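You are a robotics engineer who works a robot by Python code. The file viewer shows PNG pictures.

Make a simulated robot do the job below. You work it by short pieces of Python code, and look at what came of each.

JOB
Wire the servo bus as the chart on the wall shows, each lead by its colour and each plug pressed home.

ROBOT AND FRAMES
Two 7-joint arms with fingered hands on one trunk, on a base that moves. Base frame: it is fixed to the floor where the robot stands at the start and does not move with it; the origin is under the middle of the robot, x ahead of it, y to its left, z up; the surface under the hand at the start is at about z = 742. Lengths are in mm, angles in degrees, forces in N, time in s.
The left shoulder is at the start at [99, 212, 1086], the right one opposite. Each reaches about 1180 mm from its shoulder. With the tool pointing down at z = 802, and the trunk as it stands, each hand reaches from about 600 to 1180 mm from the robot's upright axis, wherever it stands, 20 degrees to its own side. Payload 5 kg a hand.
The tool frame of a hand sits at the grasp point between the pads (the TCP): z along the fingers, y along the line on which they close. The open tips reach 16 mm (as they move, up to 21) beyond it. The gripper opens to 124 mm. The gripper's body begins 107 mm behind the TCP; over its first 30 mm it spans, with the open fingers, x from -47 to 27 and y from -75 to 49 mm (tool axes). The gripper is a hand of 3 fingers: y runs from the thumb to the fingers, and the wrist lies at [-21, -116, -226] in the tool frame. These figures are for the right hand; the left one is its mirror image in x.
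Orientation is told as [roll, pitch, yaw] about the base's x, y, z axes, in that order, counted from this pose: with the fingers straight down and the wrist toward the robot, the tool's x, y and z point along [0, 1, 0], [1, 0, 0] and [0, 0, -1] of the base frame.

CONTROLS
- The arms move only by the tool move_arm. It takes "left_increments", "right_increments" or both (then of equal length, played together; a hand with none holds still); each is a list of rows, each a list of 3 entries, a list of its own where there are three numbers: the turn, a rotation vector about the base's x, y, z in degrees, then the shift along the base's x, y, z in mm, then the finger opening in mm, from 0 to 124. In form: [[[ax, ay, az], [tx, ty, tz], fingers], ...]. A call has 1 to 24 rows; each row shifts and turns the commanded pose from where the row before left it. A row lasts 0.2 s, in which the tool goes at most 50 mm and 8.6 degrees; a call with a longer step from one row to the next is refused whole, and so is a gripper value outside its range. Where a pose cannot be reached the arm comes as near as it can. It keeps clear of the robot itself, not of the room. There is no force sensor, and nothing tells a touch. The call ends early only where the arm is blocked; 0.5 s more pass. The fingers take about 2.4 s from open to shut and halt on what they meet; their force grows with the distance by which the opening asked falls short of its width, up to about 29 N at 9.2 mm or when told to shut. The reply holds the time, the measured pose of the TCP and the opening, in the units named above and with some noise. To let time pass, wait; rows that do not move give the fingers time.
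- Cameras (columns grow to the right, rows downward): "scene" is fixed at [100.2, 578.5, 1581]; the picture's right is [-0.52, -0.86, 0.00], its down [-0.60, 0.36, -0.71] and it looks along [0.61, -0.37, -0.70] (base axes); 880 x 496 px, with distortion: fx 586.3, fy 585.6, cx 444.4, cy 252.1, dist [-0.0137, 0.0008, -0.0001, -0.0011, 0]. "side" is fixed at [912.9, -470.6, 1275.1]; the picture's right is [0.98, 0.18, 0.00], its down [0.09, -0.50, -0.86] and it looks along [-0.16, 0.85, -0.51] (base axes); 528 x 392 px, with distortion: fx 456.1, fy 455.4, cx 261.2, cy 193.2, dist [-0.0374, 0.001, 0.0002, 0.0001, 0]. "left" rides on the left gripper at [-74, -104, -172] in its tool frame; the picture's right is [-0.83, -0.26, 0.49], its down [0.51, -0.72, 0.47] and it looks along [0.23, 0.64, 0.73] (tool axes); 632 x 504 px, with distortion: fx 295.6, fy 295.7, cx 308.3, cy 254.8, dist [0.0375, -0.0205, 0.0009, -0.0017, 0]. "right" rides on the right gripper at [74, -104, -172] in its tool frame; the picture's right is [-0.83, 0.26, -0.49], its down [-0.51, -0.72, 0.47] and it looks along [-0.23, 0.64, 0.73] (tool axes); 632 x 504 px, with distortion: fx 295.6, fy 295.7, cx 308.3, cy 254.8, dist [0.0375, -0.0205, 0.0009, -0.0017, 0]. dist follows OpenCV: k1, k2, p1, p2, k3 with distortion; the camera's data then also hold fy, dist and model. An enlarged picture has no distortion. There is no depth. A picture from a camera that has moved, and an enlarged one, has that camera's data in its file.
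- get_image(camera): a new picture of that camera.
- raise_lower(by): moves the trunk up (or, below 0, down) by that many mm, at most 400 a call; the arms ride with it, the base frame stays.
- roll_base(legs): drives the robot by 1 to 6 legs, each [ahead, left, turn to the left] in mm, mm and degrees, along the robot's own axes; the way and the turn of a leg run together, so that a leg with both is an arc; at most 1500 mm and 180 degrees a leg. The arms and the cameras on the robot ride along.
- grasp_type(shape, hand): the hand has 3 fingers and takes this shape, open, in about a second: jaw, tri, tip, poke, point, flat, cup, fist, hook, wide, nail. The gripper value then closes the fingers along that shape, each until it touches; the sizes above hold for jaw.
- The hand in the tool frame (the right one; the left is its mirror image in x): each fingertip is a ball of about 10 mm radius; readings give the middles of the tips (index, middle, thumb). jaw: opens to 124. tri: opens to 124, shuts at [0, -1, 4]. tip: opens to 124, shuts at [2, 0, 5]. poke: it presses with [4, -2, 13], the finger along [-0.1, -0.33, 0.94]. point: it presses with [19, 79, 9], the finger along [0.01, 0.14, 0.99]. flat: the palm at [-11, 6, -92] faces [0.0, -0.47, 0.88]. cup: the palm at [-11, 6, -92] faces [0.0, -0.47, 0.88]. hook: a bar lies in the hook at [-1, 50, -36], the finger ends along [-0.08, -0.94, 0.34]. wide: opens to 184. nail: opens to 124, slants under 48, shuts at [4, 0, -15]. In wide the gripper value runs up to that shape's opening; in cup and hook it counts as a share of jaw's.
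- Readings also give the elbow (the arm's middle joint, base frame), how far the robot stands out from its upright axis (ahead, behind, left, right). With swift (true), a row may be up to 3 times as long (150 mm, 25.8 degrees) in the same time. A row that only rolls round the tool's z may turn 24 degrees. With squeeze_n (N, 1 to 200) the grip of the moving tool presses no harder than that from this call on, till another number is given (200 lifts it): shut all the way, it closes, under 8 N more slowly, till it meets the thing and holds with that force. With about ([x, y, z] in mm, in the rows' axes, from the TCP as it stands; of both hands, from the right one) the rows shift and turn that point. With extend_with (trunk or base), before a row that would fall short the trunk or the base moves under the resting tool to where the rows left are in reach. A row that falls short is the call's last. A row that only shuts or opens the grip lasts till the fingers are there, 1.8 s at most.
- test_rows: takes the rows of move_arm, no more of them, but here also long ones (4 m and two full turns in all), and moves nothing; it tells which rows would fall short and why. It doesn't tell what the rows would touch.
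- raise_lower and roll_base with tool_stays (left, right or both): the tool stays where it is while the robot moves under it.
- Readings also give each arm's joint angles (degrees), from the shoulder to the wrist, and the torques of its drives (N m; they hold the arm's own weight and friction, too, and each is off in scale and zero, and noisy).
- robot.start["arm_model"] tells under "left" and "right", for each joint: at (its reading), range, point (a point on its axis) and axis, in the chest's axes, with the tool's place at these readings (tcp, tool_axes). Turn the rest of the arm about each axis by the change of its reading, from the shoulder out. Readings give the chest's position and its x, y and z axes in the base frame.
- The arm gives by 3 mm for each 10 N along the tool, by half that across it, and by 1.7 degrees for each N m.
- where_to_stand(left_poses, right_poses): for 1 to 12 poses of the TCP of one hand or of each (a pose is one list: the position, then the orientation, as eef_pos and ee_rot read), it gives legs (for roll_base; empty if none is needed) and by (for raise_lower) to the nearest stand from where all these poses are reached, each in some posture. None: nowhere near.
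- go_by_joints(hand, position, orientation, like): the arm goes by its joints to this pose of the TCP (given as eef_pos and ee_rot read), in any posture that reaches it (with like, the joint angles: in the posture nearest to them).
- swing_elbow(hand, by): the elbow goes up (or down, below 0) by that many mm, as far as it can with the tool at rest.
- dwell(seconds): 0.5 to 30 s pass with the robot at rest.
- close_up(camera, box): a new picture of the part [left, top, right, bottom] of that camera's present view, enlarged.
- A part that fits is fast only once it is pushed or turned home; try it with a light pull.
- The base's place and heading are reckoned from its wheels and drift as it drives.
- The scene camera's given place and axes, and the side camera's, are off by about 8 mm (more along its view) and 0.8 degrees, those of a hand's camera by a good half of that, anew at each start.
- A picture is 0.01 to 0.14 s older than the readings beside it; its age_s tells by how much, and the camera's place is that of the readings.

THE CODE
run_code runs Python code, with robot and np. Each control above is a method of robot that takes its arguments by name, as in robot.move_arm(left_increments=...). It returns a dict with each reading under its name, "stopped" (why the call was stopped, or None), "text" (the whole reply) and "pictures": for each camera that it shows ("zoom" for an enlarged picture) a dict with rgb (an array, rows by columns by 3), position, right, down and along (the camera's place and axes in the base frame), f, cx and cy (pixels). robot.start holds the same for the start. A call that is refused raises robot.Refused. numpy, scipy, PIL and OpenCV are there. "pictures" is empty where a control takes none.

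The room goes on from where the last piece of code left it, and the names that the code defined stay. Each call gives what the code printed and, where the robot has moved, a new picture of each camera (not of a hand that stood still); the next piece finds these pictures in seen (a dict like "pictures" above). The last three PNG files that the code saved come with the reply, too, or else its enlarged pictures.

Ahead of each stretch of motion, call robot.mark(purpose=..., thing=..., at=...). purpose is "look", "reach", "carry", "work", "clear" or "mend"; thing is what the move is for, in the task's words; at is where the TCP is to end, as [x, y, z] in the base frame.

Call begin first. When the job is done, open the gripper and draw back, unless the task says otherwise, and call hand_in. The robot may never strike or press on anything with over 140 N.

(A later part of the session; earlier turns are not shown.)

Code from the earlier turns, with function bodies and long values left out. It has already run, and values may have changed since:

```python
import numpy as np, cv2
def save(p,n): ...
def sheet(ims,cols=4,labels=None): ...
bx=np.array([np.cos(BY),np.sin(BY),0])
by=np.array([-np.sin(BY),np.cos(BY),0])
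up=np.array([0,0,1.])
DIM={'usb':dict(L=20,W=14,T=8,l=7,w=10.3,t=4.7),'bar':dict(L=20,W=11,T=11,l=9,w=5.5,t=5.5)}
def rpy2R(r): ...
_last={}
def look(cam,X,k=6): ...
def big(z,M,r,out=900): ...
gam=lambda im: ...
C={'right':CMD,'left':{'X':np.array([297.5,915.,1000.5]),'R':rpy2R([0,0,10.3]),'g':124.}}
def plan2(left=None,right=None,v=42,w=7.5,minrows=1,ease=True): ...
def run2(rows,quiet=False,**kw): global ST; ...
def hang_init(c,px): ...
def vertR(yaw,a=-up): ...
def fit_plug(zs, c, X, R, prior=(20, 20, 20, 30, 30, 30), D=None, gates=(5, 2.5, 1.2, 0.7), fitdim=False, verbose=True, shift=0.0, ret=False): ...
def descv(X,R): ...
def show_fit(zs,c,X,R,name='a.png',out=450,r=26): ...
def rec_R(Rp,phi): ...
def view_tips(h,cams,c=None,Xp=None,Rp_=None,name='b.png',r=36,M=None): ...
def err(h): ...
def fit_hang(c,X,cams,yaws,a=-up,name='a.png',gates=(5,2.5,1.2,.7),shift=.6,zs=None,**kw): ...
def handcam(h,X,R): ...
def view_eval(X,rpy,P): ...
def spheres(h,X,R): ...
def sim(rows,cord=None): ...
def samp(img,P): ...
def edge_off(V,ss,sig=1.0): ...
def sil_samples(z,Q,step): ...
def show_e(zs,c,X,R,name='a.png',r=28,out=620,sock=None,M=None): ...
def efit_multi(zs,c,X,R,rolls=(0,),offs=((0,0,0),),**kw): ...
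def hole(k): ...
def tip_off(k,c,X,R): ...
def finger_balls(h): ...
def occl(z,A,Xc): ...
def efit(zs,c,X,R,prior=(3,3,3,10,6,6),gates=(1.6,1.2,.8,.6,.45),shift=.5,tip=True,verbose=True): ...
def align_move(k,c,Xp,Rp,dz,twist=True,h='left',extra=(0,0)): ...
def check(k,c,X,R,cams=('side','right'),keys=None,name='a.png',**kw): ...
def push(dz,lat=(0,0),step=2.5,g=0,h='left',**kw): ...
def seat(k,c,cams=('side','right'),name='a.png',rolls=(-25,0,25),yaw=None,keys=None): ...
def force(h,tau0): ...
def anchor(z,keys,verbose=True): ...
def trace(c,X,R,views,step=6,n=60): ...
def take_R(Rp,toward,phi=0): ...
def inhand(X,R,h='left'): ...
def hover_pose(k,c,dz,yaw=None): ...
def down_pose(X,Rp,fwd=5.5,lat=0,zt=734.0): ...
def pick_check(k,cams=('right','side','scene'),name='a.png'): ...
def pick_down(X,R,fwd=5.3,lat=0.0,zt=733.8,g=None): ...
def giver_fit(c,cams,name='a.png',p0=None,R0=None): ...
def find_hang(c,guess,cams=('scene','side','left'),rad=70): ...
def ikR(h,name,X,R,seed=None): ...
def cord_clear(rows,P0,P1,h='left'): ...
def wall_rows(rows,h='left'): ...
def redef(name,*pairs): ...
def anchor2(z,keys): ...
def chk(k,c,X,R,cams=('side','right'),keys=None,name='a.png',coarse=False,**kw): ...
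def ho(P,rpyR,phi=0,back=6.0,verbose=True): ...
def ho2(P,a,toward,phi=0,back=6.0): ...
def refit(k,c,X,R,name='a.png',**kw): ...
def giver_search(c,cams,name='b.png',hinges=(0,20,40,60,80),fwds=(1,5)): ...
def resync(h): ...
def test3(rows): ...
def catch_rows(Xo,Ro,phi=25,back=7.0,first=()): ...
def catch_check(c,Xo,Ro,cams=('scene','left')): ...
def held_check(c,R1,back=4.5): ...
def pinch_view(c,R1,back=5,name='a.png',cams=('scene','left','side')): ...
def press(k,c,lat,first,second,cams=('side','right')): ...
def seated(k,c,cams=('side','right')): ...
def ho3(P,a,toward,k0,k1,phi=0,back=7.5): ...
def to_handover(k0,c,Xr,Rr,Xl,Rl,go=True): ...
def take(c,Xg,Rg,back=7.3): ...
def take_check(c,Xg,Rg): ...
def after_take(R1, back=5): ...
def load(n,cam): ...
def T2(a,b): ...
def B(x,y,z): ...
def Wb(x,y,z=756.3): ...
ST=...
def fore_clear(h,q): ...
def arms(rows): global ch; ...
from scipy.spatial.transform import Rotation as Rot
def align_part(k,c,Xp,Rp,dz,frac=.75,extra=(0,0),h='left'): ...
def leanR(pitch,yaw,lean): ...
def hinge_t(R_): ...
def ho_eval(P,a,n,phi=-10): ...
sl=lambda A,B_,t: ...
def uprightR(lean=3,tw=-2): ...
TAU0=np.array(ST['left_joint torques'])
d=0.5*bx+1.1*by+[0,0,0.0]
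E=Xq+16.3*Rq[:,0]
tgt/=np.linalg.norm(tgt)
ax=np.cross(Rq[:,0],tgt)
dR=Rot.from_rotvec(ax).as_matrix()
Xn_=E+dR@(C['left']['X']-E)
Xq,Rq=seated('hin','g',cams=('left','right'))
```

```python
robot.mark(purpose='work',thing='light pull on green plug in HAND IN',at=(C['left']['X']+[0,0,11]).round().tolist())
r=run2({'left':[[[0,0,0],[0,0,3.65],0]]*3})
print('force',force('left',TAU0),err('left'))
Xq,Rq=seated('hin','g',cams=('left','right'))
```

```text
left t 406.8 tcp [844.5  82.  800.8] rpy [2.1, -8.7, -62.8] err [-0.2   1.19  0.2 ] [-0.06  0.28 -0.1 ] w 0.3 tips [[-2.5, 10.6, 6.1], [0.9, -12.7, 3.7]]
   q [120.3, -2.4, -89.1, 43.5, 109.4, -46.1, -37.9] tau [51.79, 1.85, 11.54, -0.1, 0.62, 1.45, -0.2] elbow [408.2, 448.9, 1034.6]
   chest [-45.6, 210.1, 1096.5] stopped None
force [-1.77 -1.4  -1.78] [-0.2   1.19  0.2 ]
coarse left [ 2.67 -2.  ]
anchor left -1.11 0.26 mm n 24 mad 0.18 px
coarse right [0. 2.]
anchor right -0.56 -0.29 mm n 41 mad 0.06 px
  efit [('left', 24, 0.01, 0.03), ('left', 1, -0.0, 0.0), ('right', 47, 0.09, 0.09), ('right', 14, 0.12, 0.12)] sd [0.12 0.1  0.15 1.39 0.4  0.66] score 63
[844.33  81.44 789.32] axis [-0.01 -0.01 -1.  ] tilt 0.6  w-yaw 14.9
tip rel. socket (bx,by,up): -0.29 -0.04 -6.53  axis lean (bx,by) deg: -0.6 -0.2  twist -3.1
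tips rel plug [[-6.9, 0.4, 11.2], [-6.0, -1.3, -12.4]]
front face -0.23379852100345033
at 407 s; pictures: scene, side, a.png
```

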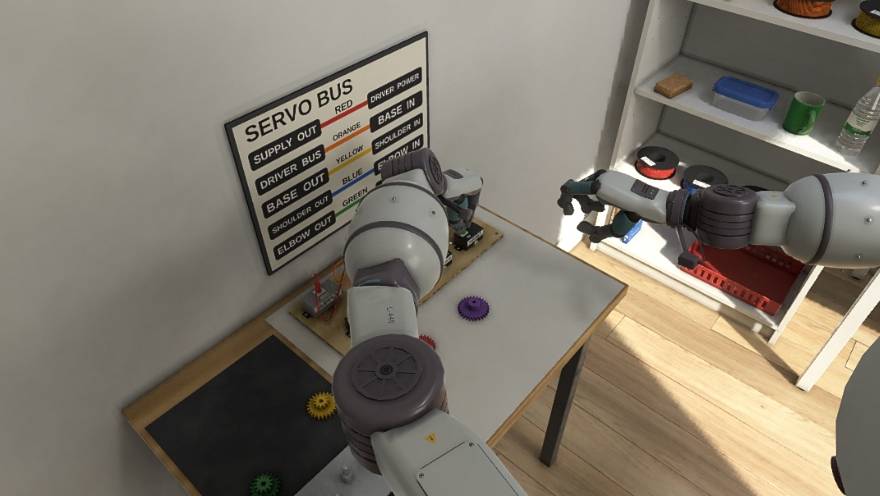

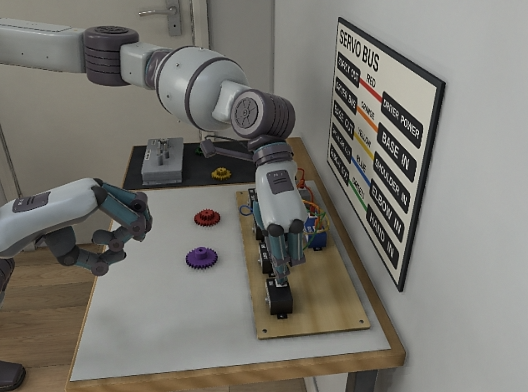

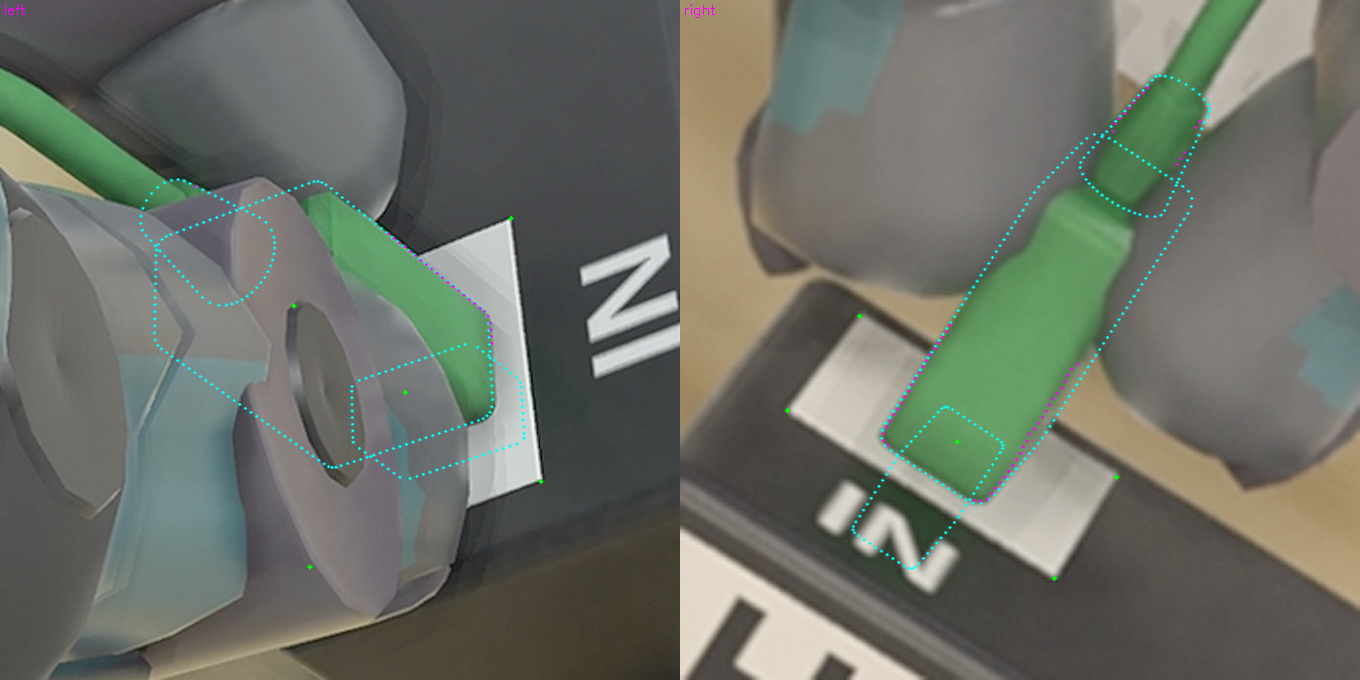

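```python
r=run2({'left':[[[0,0,0],[0,0,0.9],0]]})
print('force',force('left',TAU0),err('left'))
Xq,Rq=seated('hin','g',cams=('left','right'))
```

```text
left t 407.3 tcp [844.5  82.  800.9] rpy [2.1, -8.7, -62.8] err [-0.2   1.19 -0.6 ] [-0.06  0.28 -0.1 ] w 0.3 tips [[-2.5, 10.6, 6.1], [0.9, -12.7, 3.7]]
   q [120.3, -2.4, -89.2, 43.6, 109.4, -46.1, -37.8] tau [51.92, 1.89, 11.91, 0.68, 0.98, 1.48, -0.03] elbow [413.1, 450.0, 1036.2]
   chest [-45.4, 210.2, 1096.5] stopped None
force [-0.89 -0.76 -2.73] [-0.2   1.19 -0.6 ]
coarse left [ 2.67 -3.  ]
anchor left -1.01 1.21 mm n 24 mad 0.17 px
coarse right [-0.  2.]
anchor right -0.60 -0.34 mm n 39 mad 0.04 px
  efit [('left', 24, 0.02, 0.03), ('left', 1, -0.02, 0.02), ('right', 47, 0.08, 0.08), ('right', 16, 0.12, 0.12)] sd [0.12 0.1  0.15 1.39 0.39 0.64] score 67
[844.33  81.47 789.31] axis [-0.01 -0.01 -1.  ] tilt 0.5  w-yaw 15.4
tip rel. socket (bx,by,up): -0.22 -0.02 -6.55  axis lean (bx,by) deg: -0.4 -0.2  twist -2.6
tips rel plug [[-7.0, 0.4, 11.2], [-6.1, -1.2, -12.4]]
front face -0.24941940902670012
at 407 s; pictures: scene, side, a.png
```

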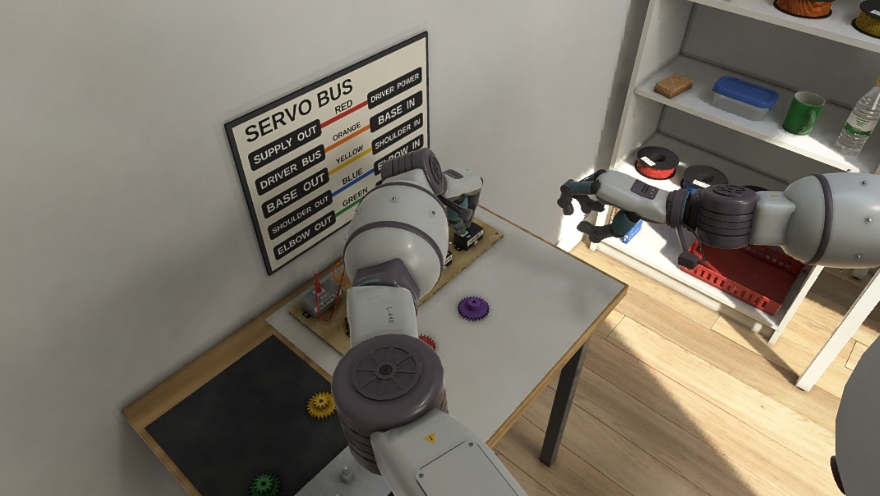

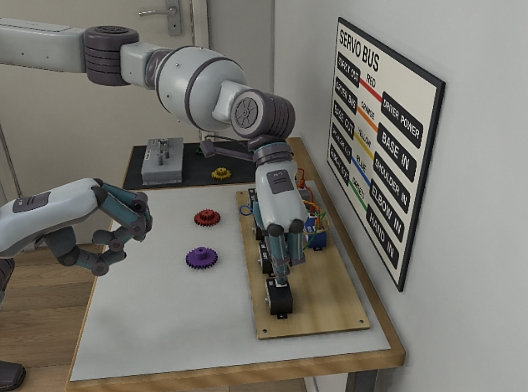

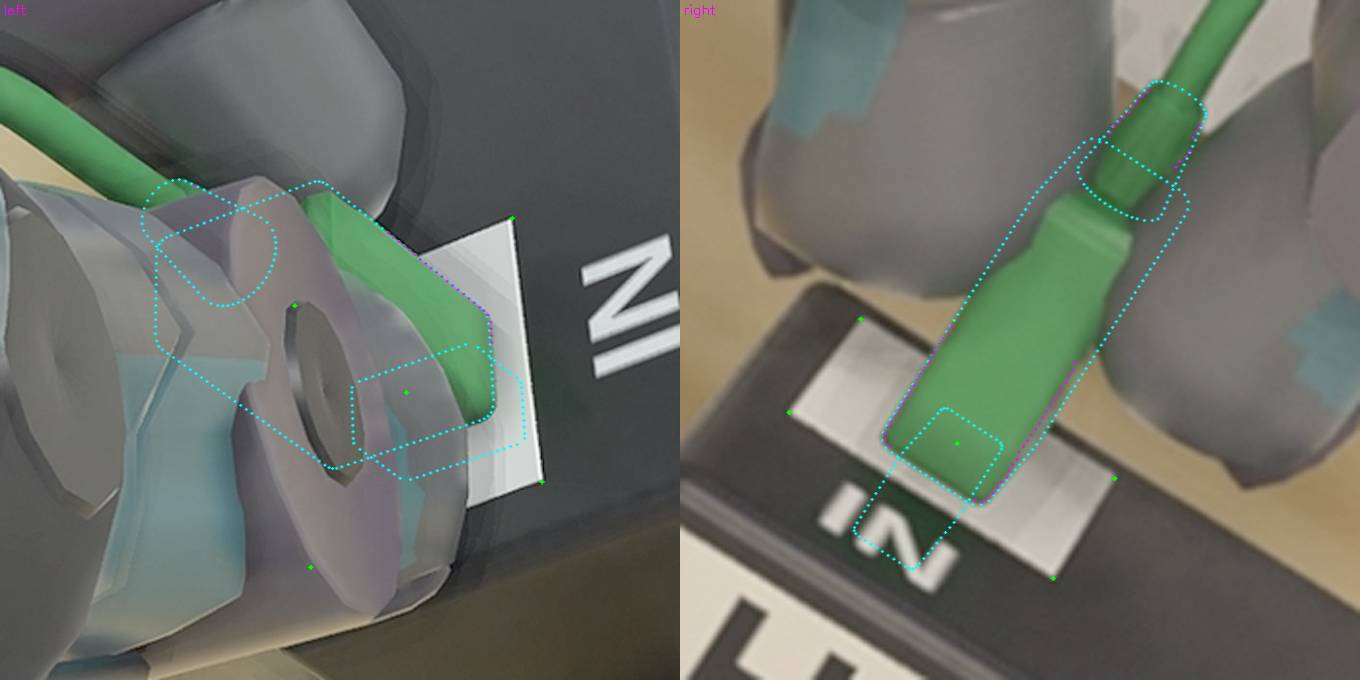

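```python
ims=[];lab=[]
for k in ['ein','eout','bin','bout','sin','sout','sup','pow','bus']:
    z=look('right',hole(k)+[0,0,8],6); s=z['f']/np.linalg.norm(hole(k)-z['position']); b=big(z,hole(k)+[0,0,8],int(24*s),400); ims.append(gam(b['rgb'])); lab.append(k)
save(sheet(ims,3,lab),'a.png')
```

```text
at 407 s; pictures: a.png
```

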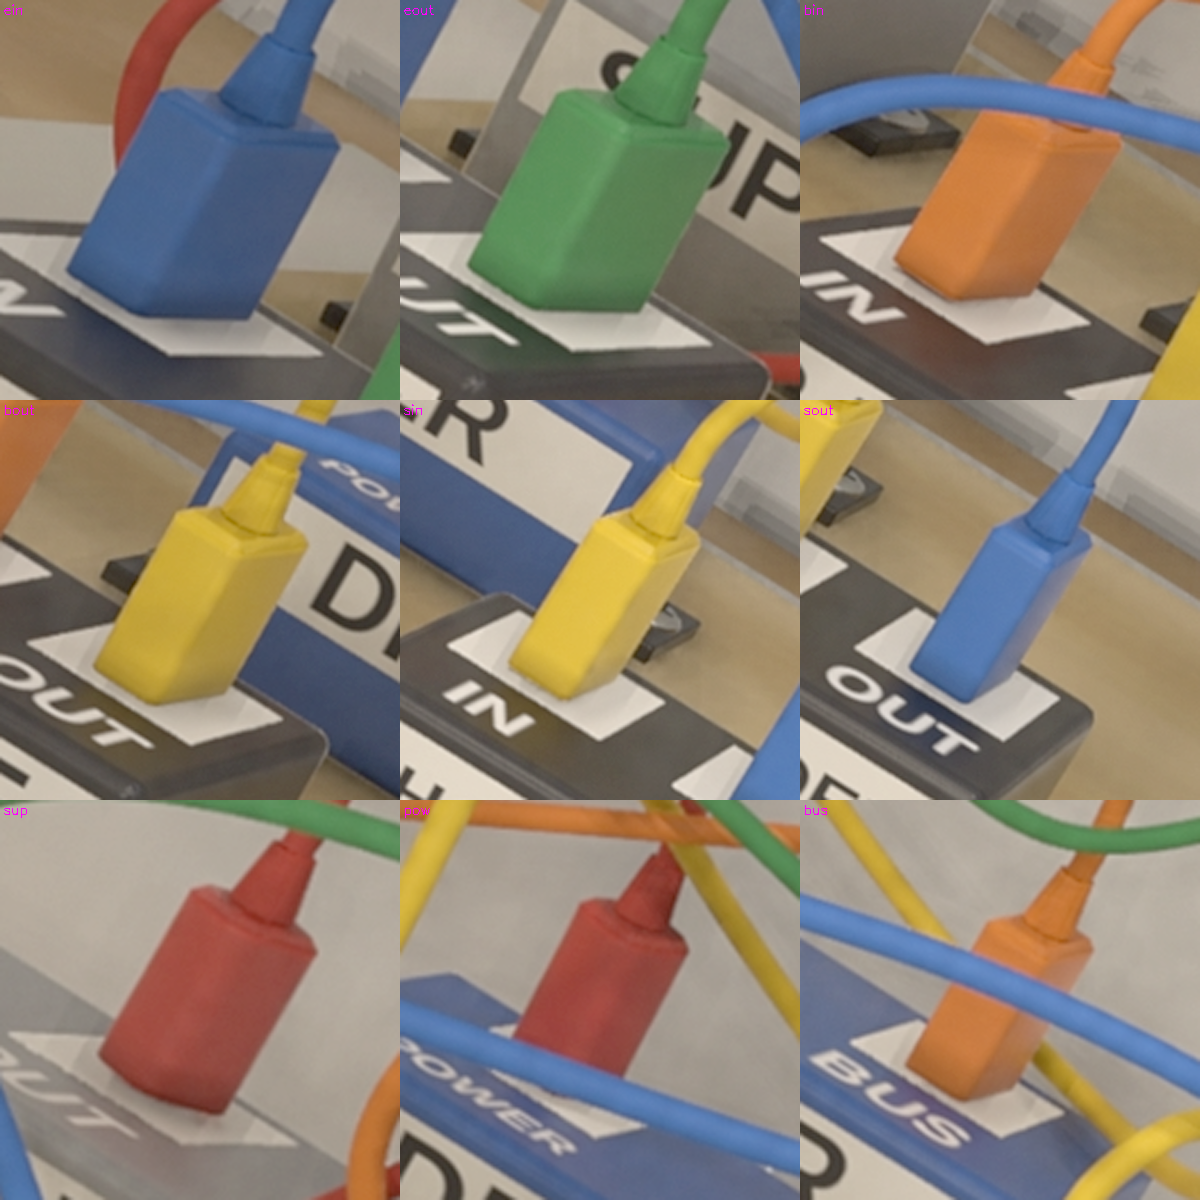

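```python
Xc0,Rc0=C['left']['X'].copy()-[0,0,1.5],C['left']['R'].copy(); g0=C['left']['g']; keep=C['left']['X'].copy()
C['left']['X']=Xc0.copy(); C['left']['g']=18; XR,RR=C['right']['X'].copy(),C['right']['R'].copy()
Wp=np.array([575,540,1000.])
rows=plan2(left=[(Xc0+[0,0,30]-3*bx,Rc0,18,2.4),(Xc0+[0,0,105]-60*bx+8*by,rpy2R([4,-10,-56]),24,2.6),(np.array([680,260,985.]),rpy2R([2,-15,-45]),50),(Wp,rpy2R([0,-20,-32]),80)],
           right=[(XR,RR,20,2),(XR+[-25,-25,45],RR,80,7),(XR+[-25,-25,45],RR,80,8)],v=44)
sim(rows); arms(rows); C['left']['X']=keep; C['left']['g']=g0
t=robot.test_rows(**{h+'_increments':p for h,p in rows.items()})['text']; print(t[:60])
if t.startswith('every row'):
    robot.mark(purpose='clear',thing='green plug in HAND IN',at=Wp.round().tolist())
    run2({'left':[[[0,0,0],[0,0,-1.5],0],[[0,0,0],[0,0,0],18]]},quiet=True)
    r=run2(rows)
```

```text
21 rows; hands apart [148, 149, 150, 148, 139, 125, 122, 128, 148, 178, 214, 250, 282, 316, 351, 388, 425, 464, 503, 531, 545] 
 wall min 108 lowest 804 cord span [0, 0, 0, 0, 0, 0, 0, 0, 0, 0, 0, 0, 0, 0, 0, 0, 0, 0, 0, 0, 0]
left forearm-table [202, 209, 220, 237, 265, 294, 315, 332, 347, 359, 367, 371, 372, 371, 370, 368, 365, 361, 356, 351, 349] min margin 20 end [ 147.   69. -104.  115.   94.  -35.    6.]
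right forearm-table [224, 224, 224, 226, 232, 241, 251, 261, 270, 276, 278, 278, 278, 278, 278, 278, 278, 278, 278, 278, 278] min margin 16 end [ 74.  95. -46. 128.  15. -17.  76.]
every row is in reach
left fingertips at the last pose, as n
left t 413.8 tcp [573.7 540.7 998.1] rpy [-0.2, -20.2, -32.1] err [-1.3  0.7 -1.9] [-0.27 -0.07 -0.17] w 79.1 tips [[0.3, 48.8, 5.2], [0.3, -49.8, 4.1]]
   q [147.2, 69.2, -103.7, 115.1, 95.0, -35.2, 5.1] tau [27.99, -7.59, 16.37, -3.21, 0.39, 1.56, 0.04] elbow [46.1, 881.3, 1146.2]
right t 413.8 tcp [634.9 -54.1 944.9] rpy [-0.1, -40.2, 28.1] err [-0.1  0.9 -0.1] [ 0.03 -0.21  0.04] w 74.6 tips [[0.3, 48.5, 4.0], [-0.6, -51.8, 4.3]]
   q [73.1, 94.9, -45.0, 127.6, 13.2, -16.9, 78.0] tau [10.88, 25.17, 20.65, 2.93, -0.42, 0.38, 0.35] elbow [102.0, -467.0, 1109.1]
   chest [-43.9, 209.7, 1095.6] stopped None
at 414 s; pictures: scene, right, left, side
```

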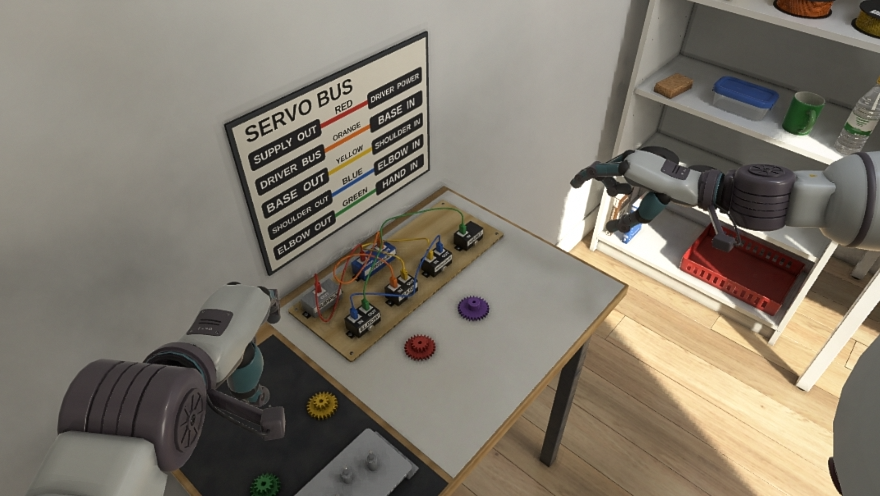

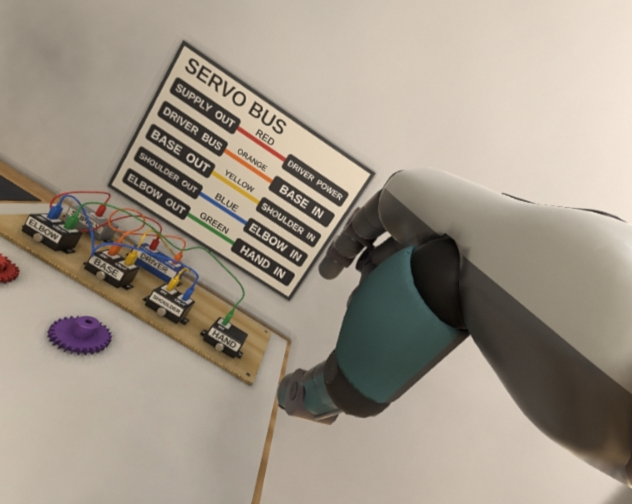

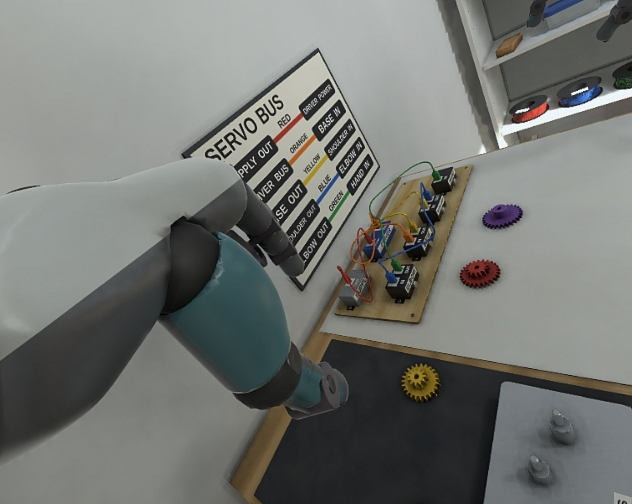

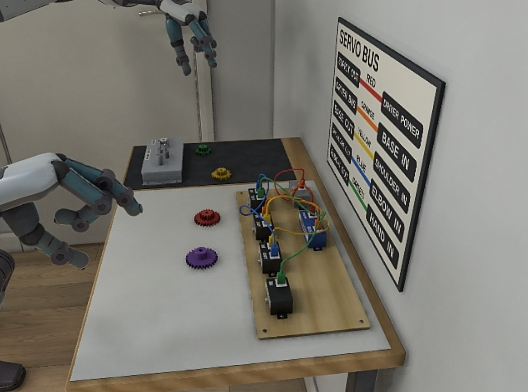

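```python
r=robot.dwell(seconds=2.0); _last.clear()
import io,contextlib
ims=[];lab=[]
for k,c in [('sup','r'),('pow','r'),('bus','o'),('bin','o'),('bout','y'),('sin','y'),('sout','b'),('ein','b'),('eout','g'),('hin','g')]:
    L2=DIM['bar' if c=='r' else 'usb']['L']/2
    with contextlib.redirect_stdout(io.StringIO()):
        zs=[look(cam,hole(k)+[0,0,8]) for cam in ('scene','left','side','right')]
        for z in zs:
            try: anchor(z,[k])
            except Exception as e: pass
        Xs,Rs=efit_multi(zs,c,hole(k)+[0,0,L2],vertR(16),offs=((0,0,0),(0,0,1.5)),tip=False,prior=(1,1,4,3,4,4),shift=0.5)
    print(k,c,'front face %.2f'%((Xs+L2*Rs[:,0]-hole(k))[2]),'tilt %.1f'%np.degrees(np.arccos(-Rs[2,0])),'off',((Xs-hole(k))@bx).round(1),((Xs-hole(k))@by).round(1))
    for z in (zs[0],zs[3]):
        s=z['f']/np.linalg.norm(hole(k)-z['position']); b=big(z,hole(k)+[0,0,8],int(24*s),300); ims.append(gam(b['rgb'])); lab.append(k+' '+z['cam'])
save(sheet(ims[0::2]+ims[1::2],5,lab[0::2]+lab[1::2]),'a.png')
r1=robot.close_up(camera='right',box=[15,130,275,360]); r2=robot.close_up(camera='scene',box=[215,25,520,375])
A=r1['pictures']['zoom']['rgb']; B_=r2['pictures']['zoom']['rgb']
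h=760; save(np.hstack([cv2.resize(A,(int(A.shape[1]*h/A.shape[0]),h),interpolation=cv2.INTER_CUBIC),cv2.resize(B_,(int(B_.shape[1]*h/B_.shape[0]),h),interpolation=cv2.INTER_CUBIC)]),'b.png')
save(robot.start['pictures']['scene']['rgb'],'c.png')
```

```text
sup r front face 0.10 tilt 2.3 off 0.4 -0.1
pow r front face -0.18 tilt 3.1 off -1.0 0.3
bus o front face -0.62 tilt 0.7 off -0.3 -0.0
bin o front face 0.03 tilt 3.0 off 0.4 -0.2
bout y front face -0.37 tilt 0.4 off -0.2 0.0
sin y front face -0.21 tilt 1.4 off 0.2 -0.2
sout b front face -0.39 tilt 0.4 off -0.5 -0.1
ein b front face -0.43 tilt 1.0 off -0.1 -0.3
eout g front face -0.30 tilt 0.5 off -0.4 -0.1
hin g front face -0.50 tilt 0.3 off -0.3 0.2
at 416 s; pictures: scene, side, a.png, c.png
```

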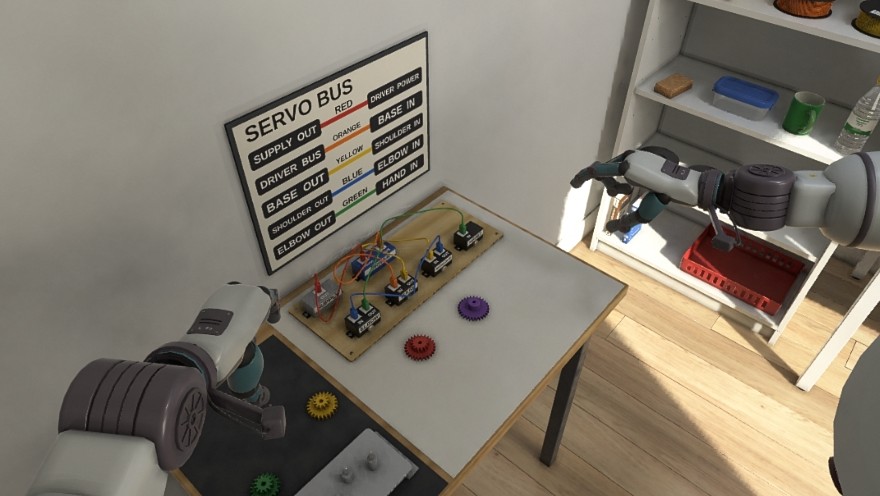

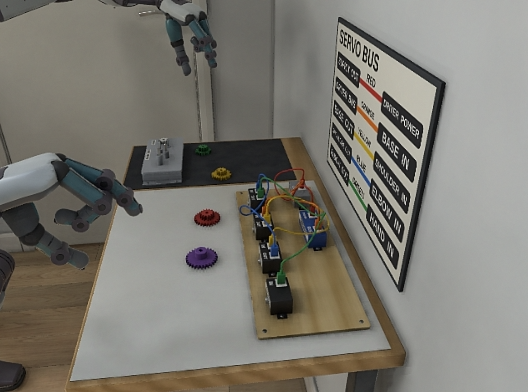

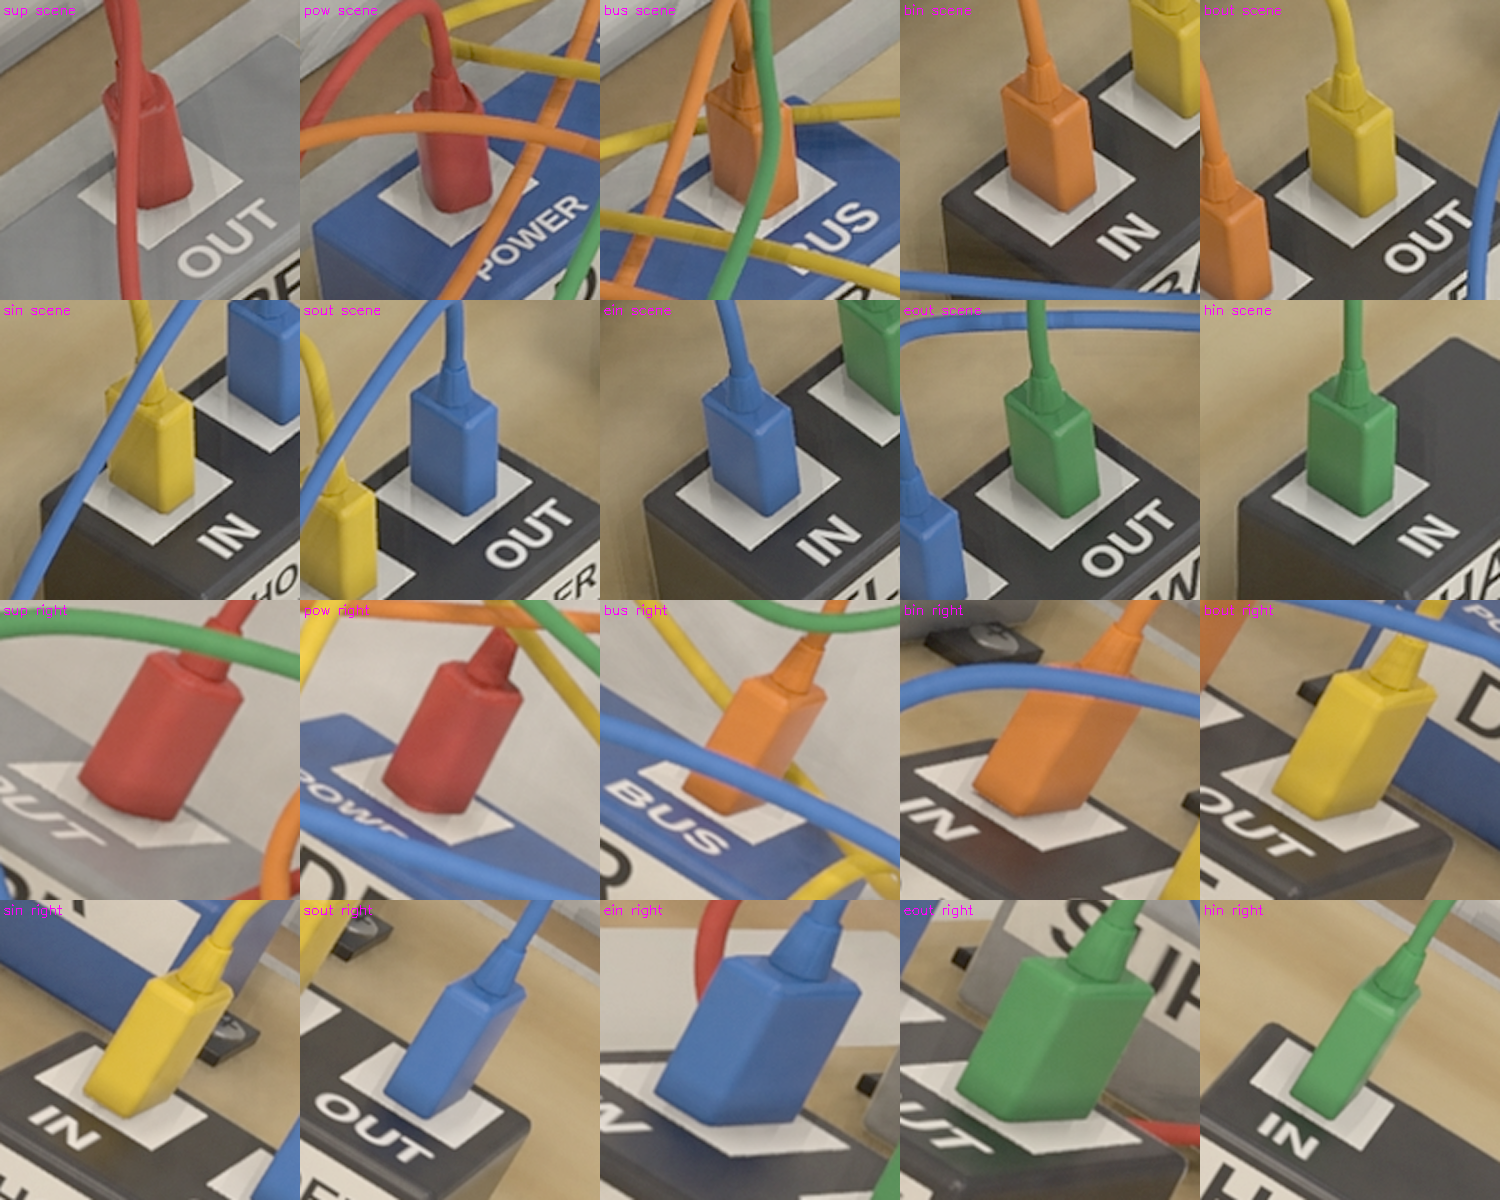

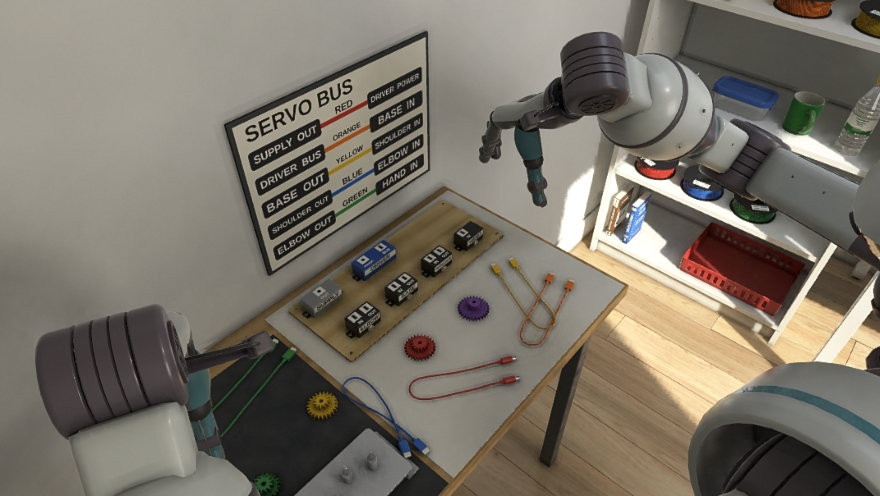

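Request:
hand_in()

```text
Handed in.
```

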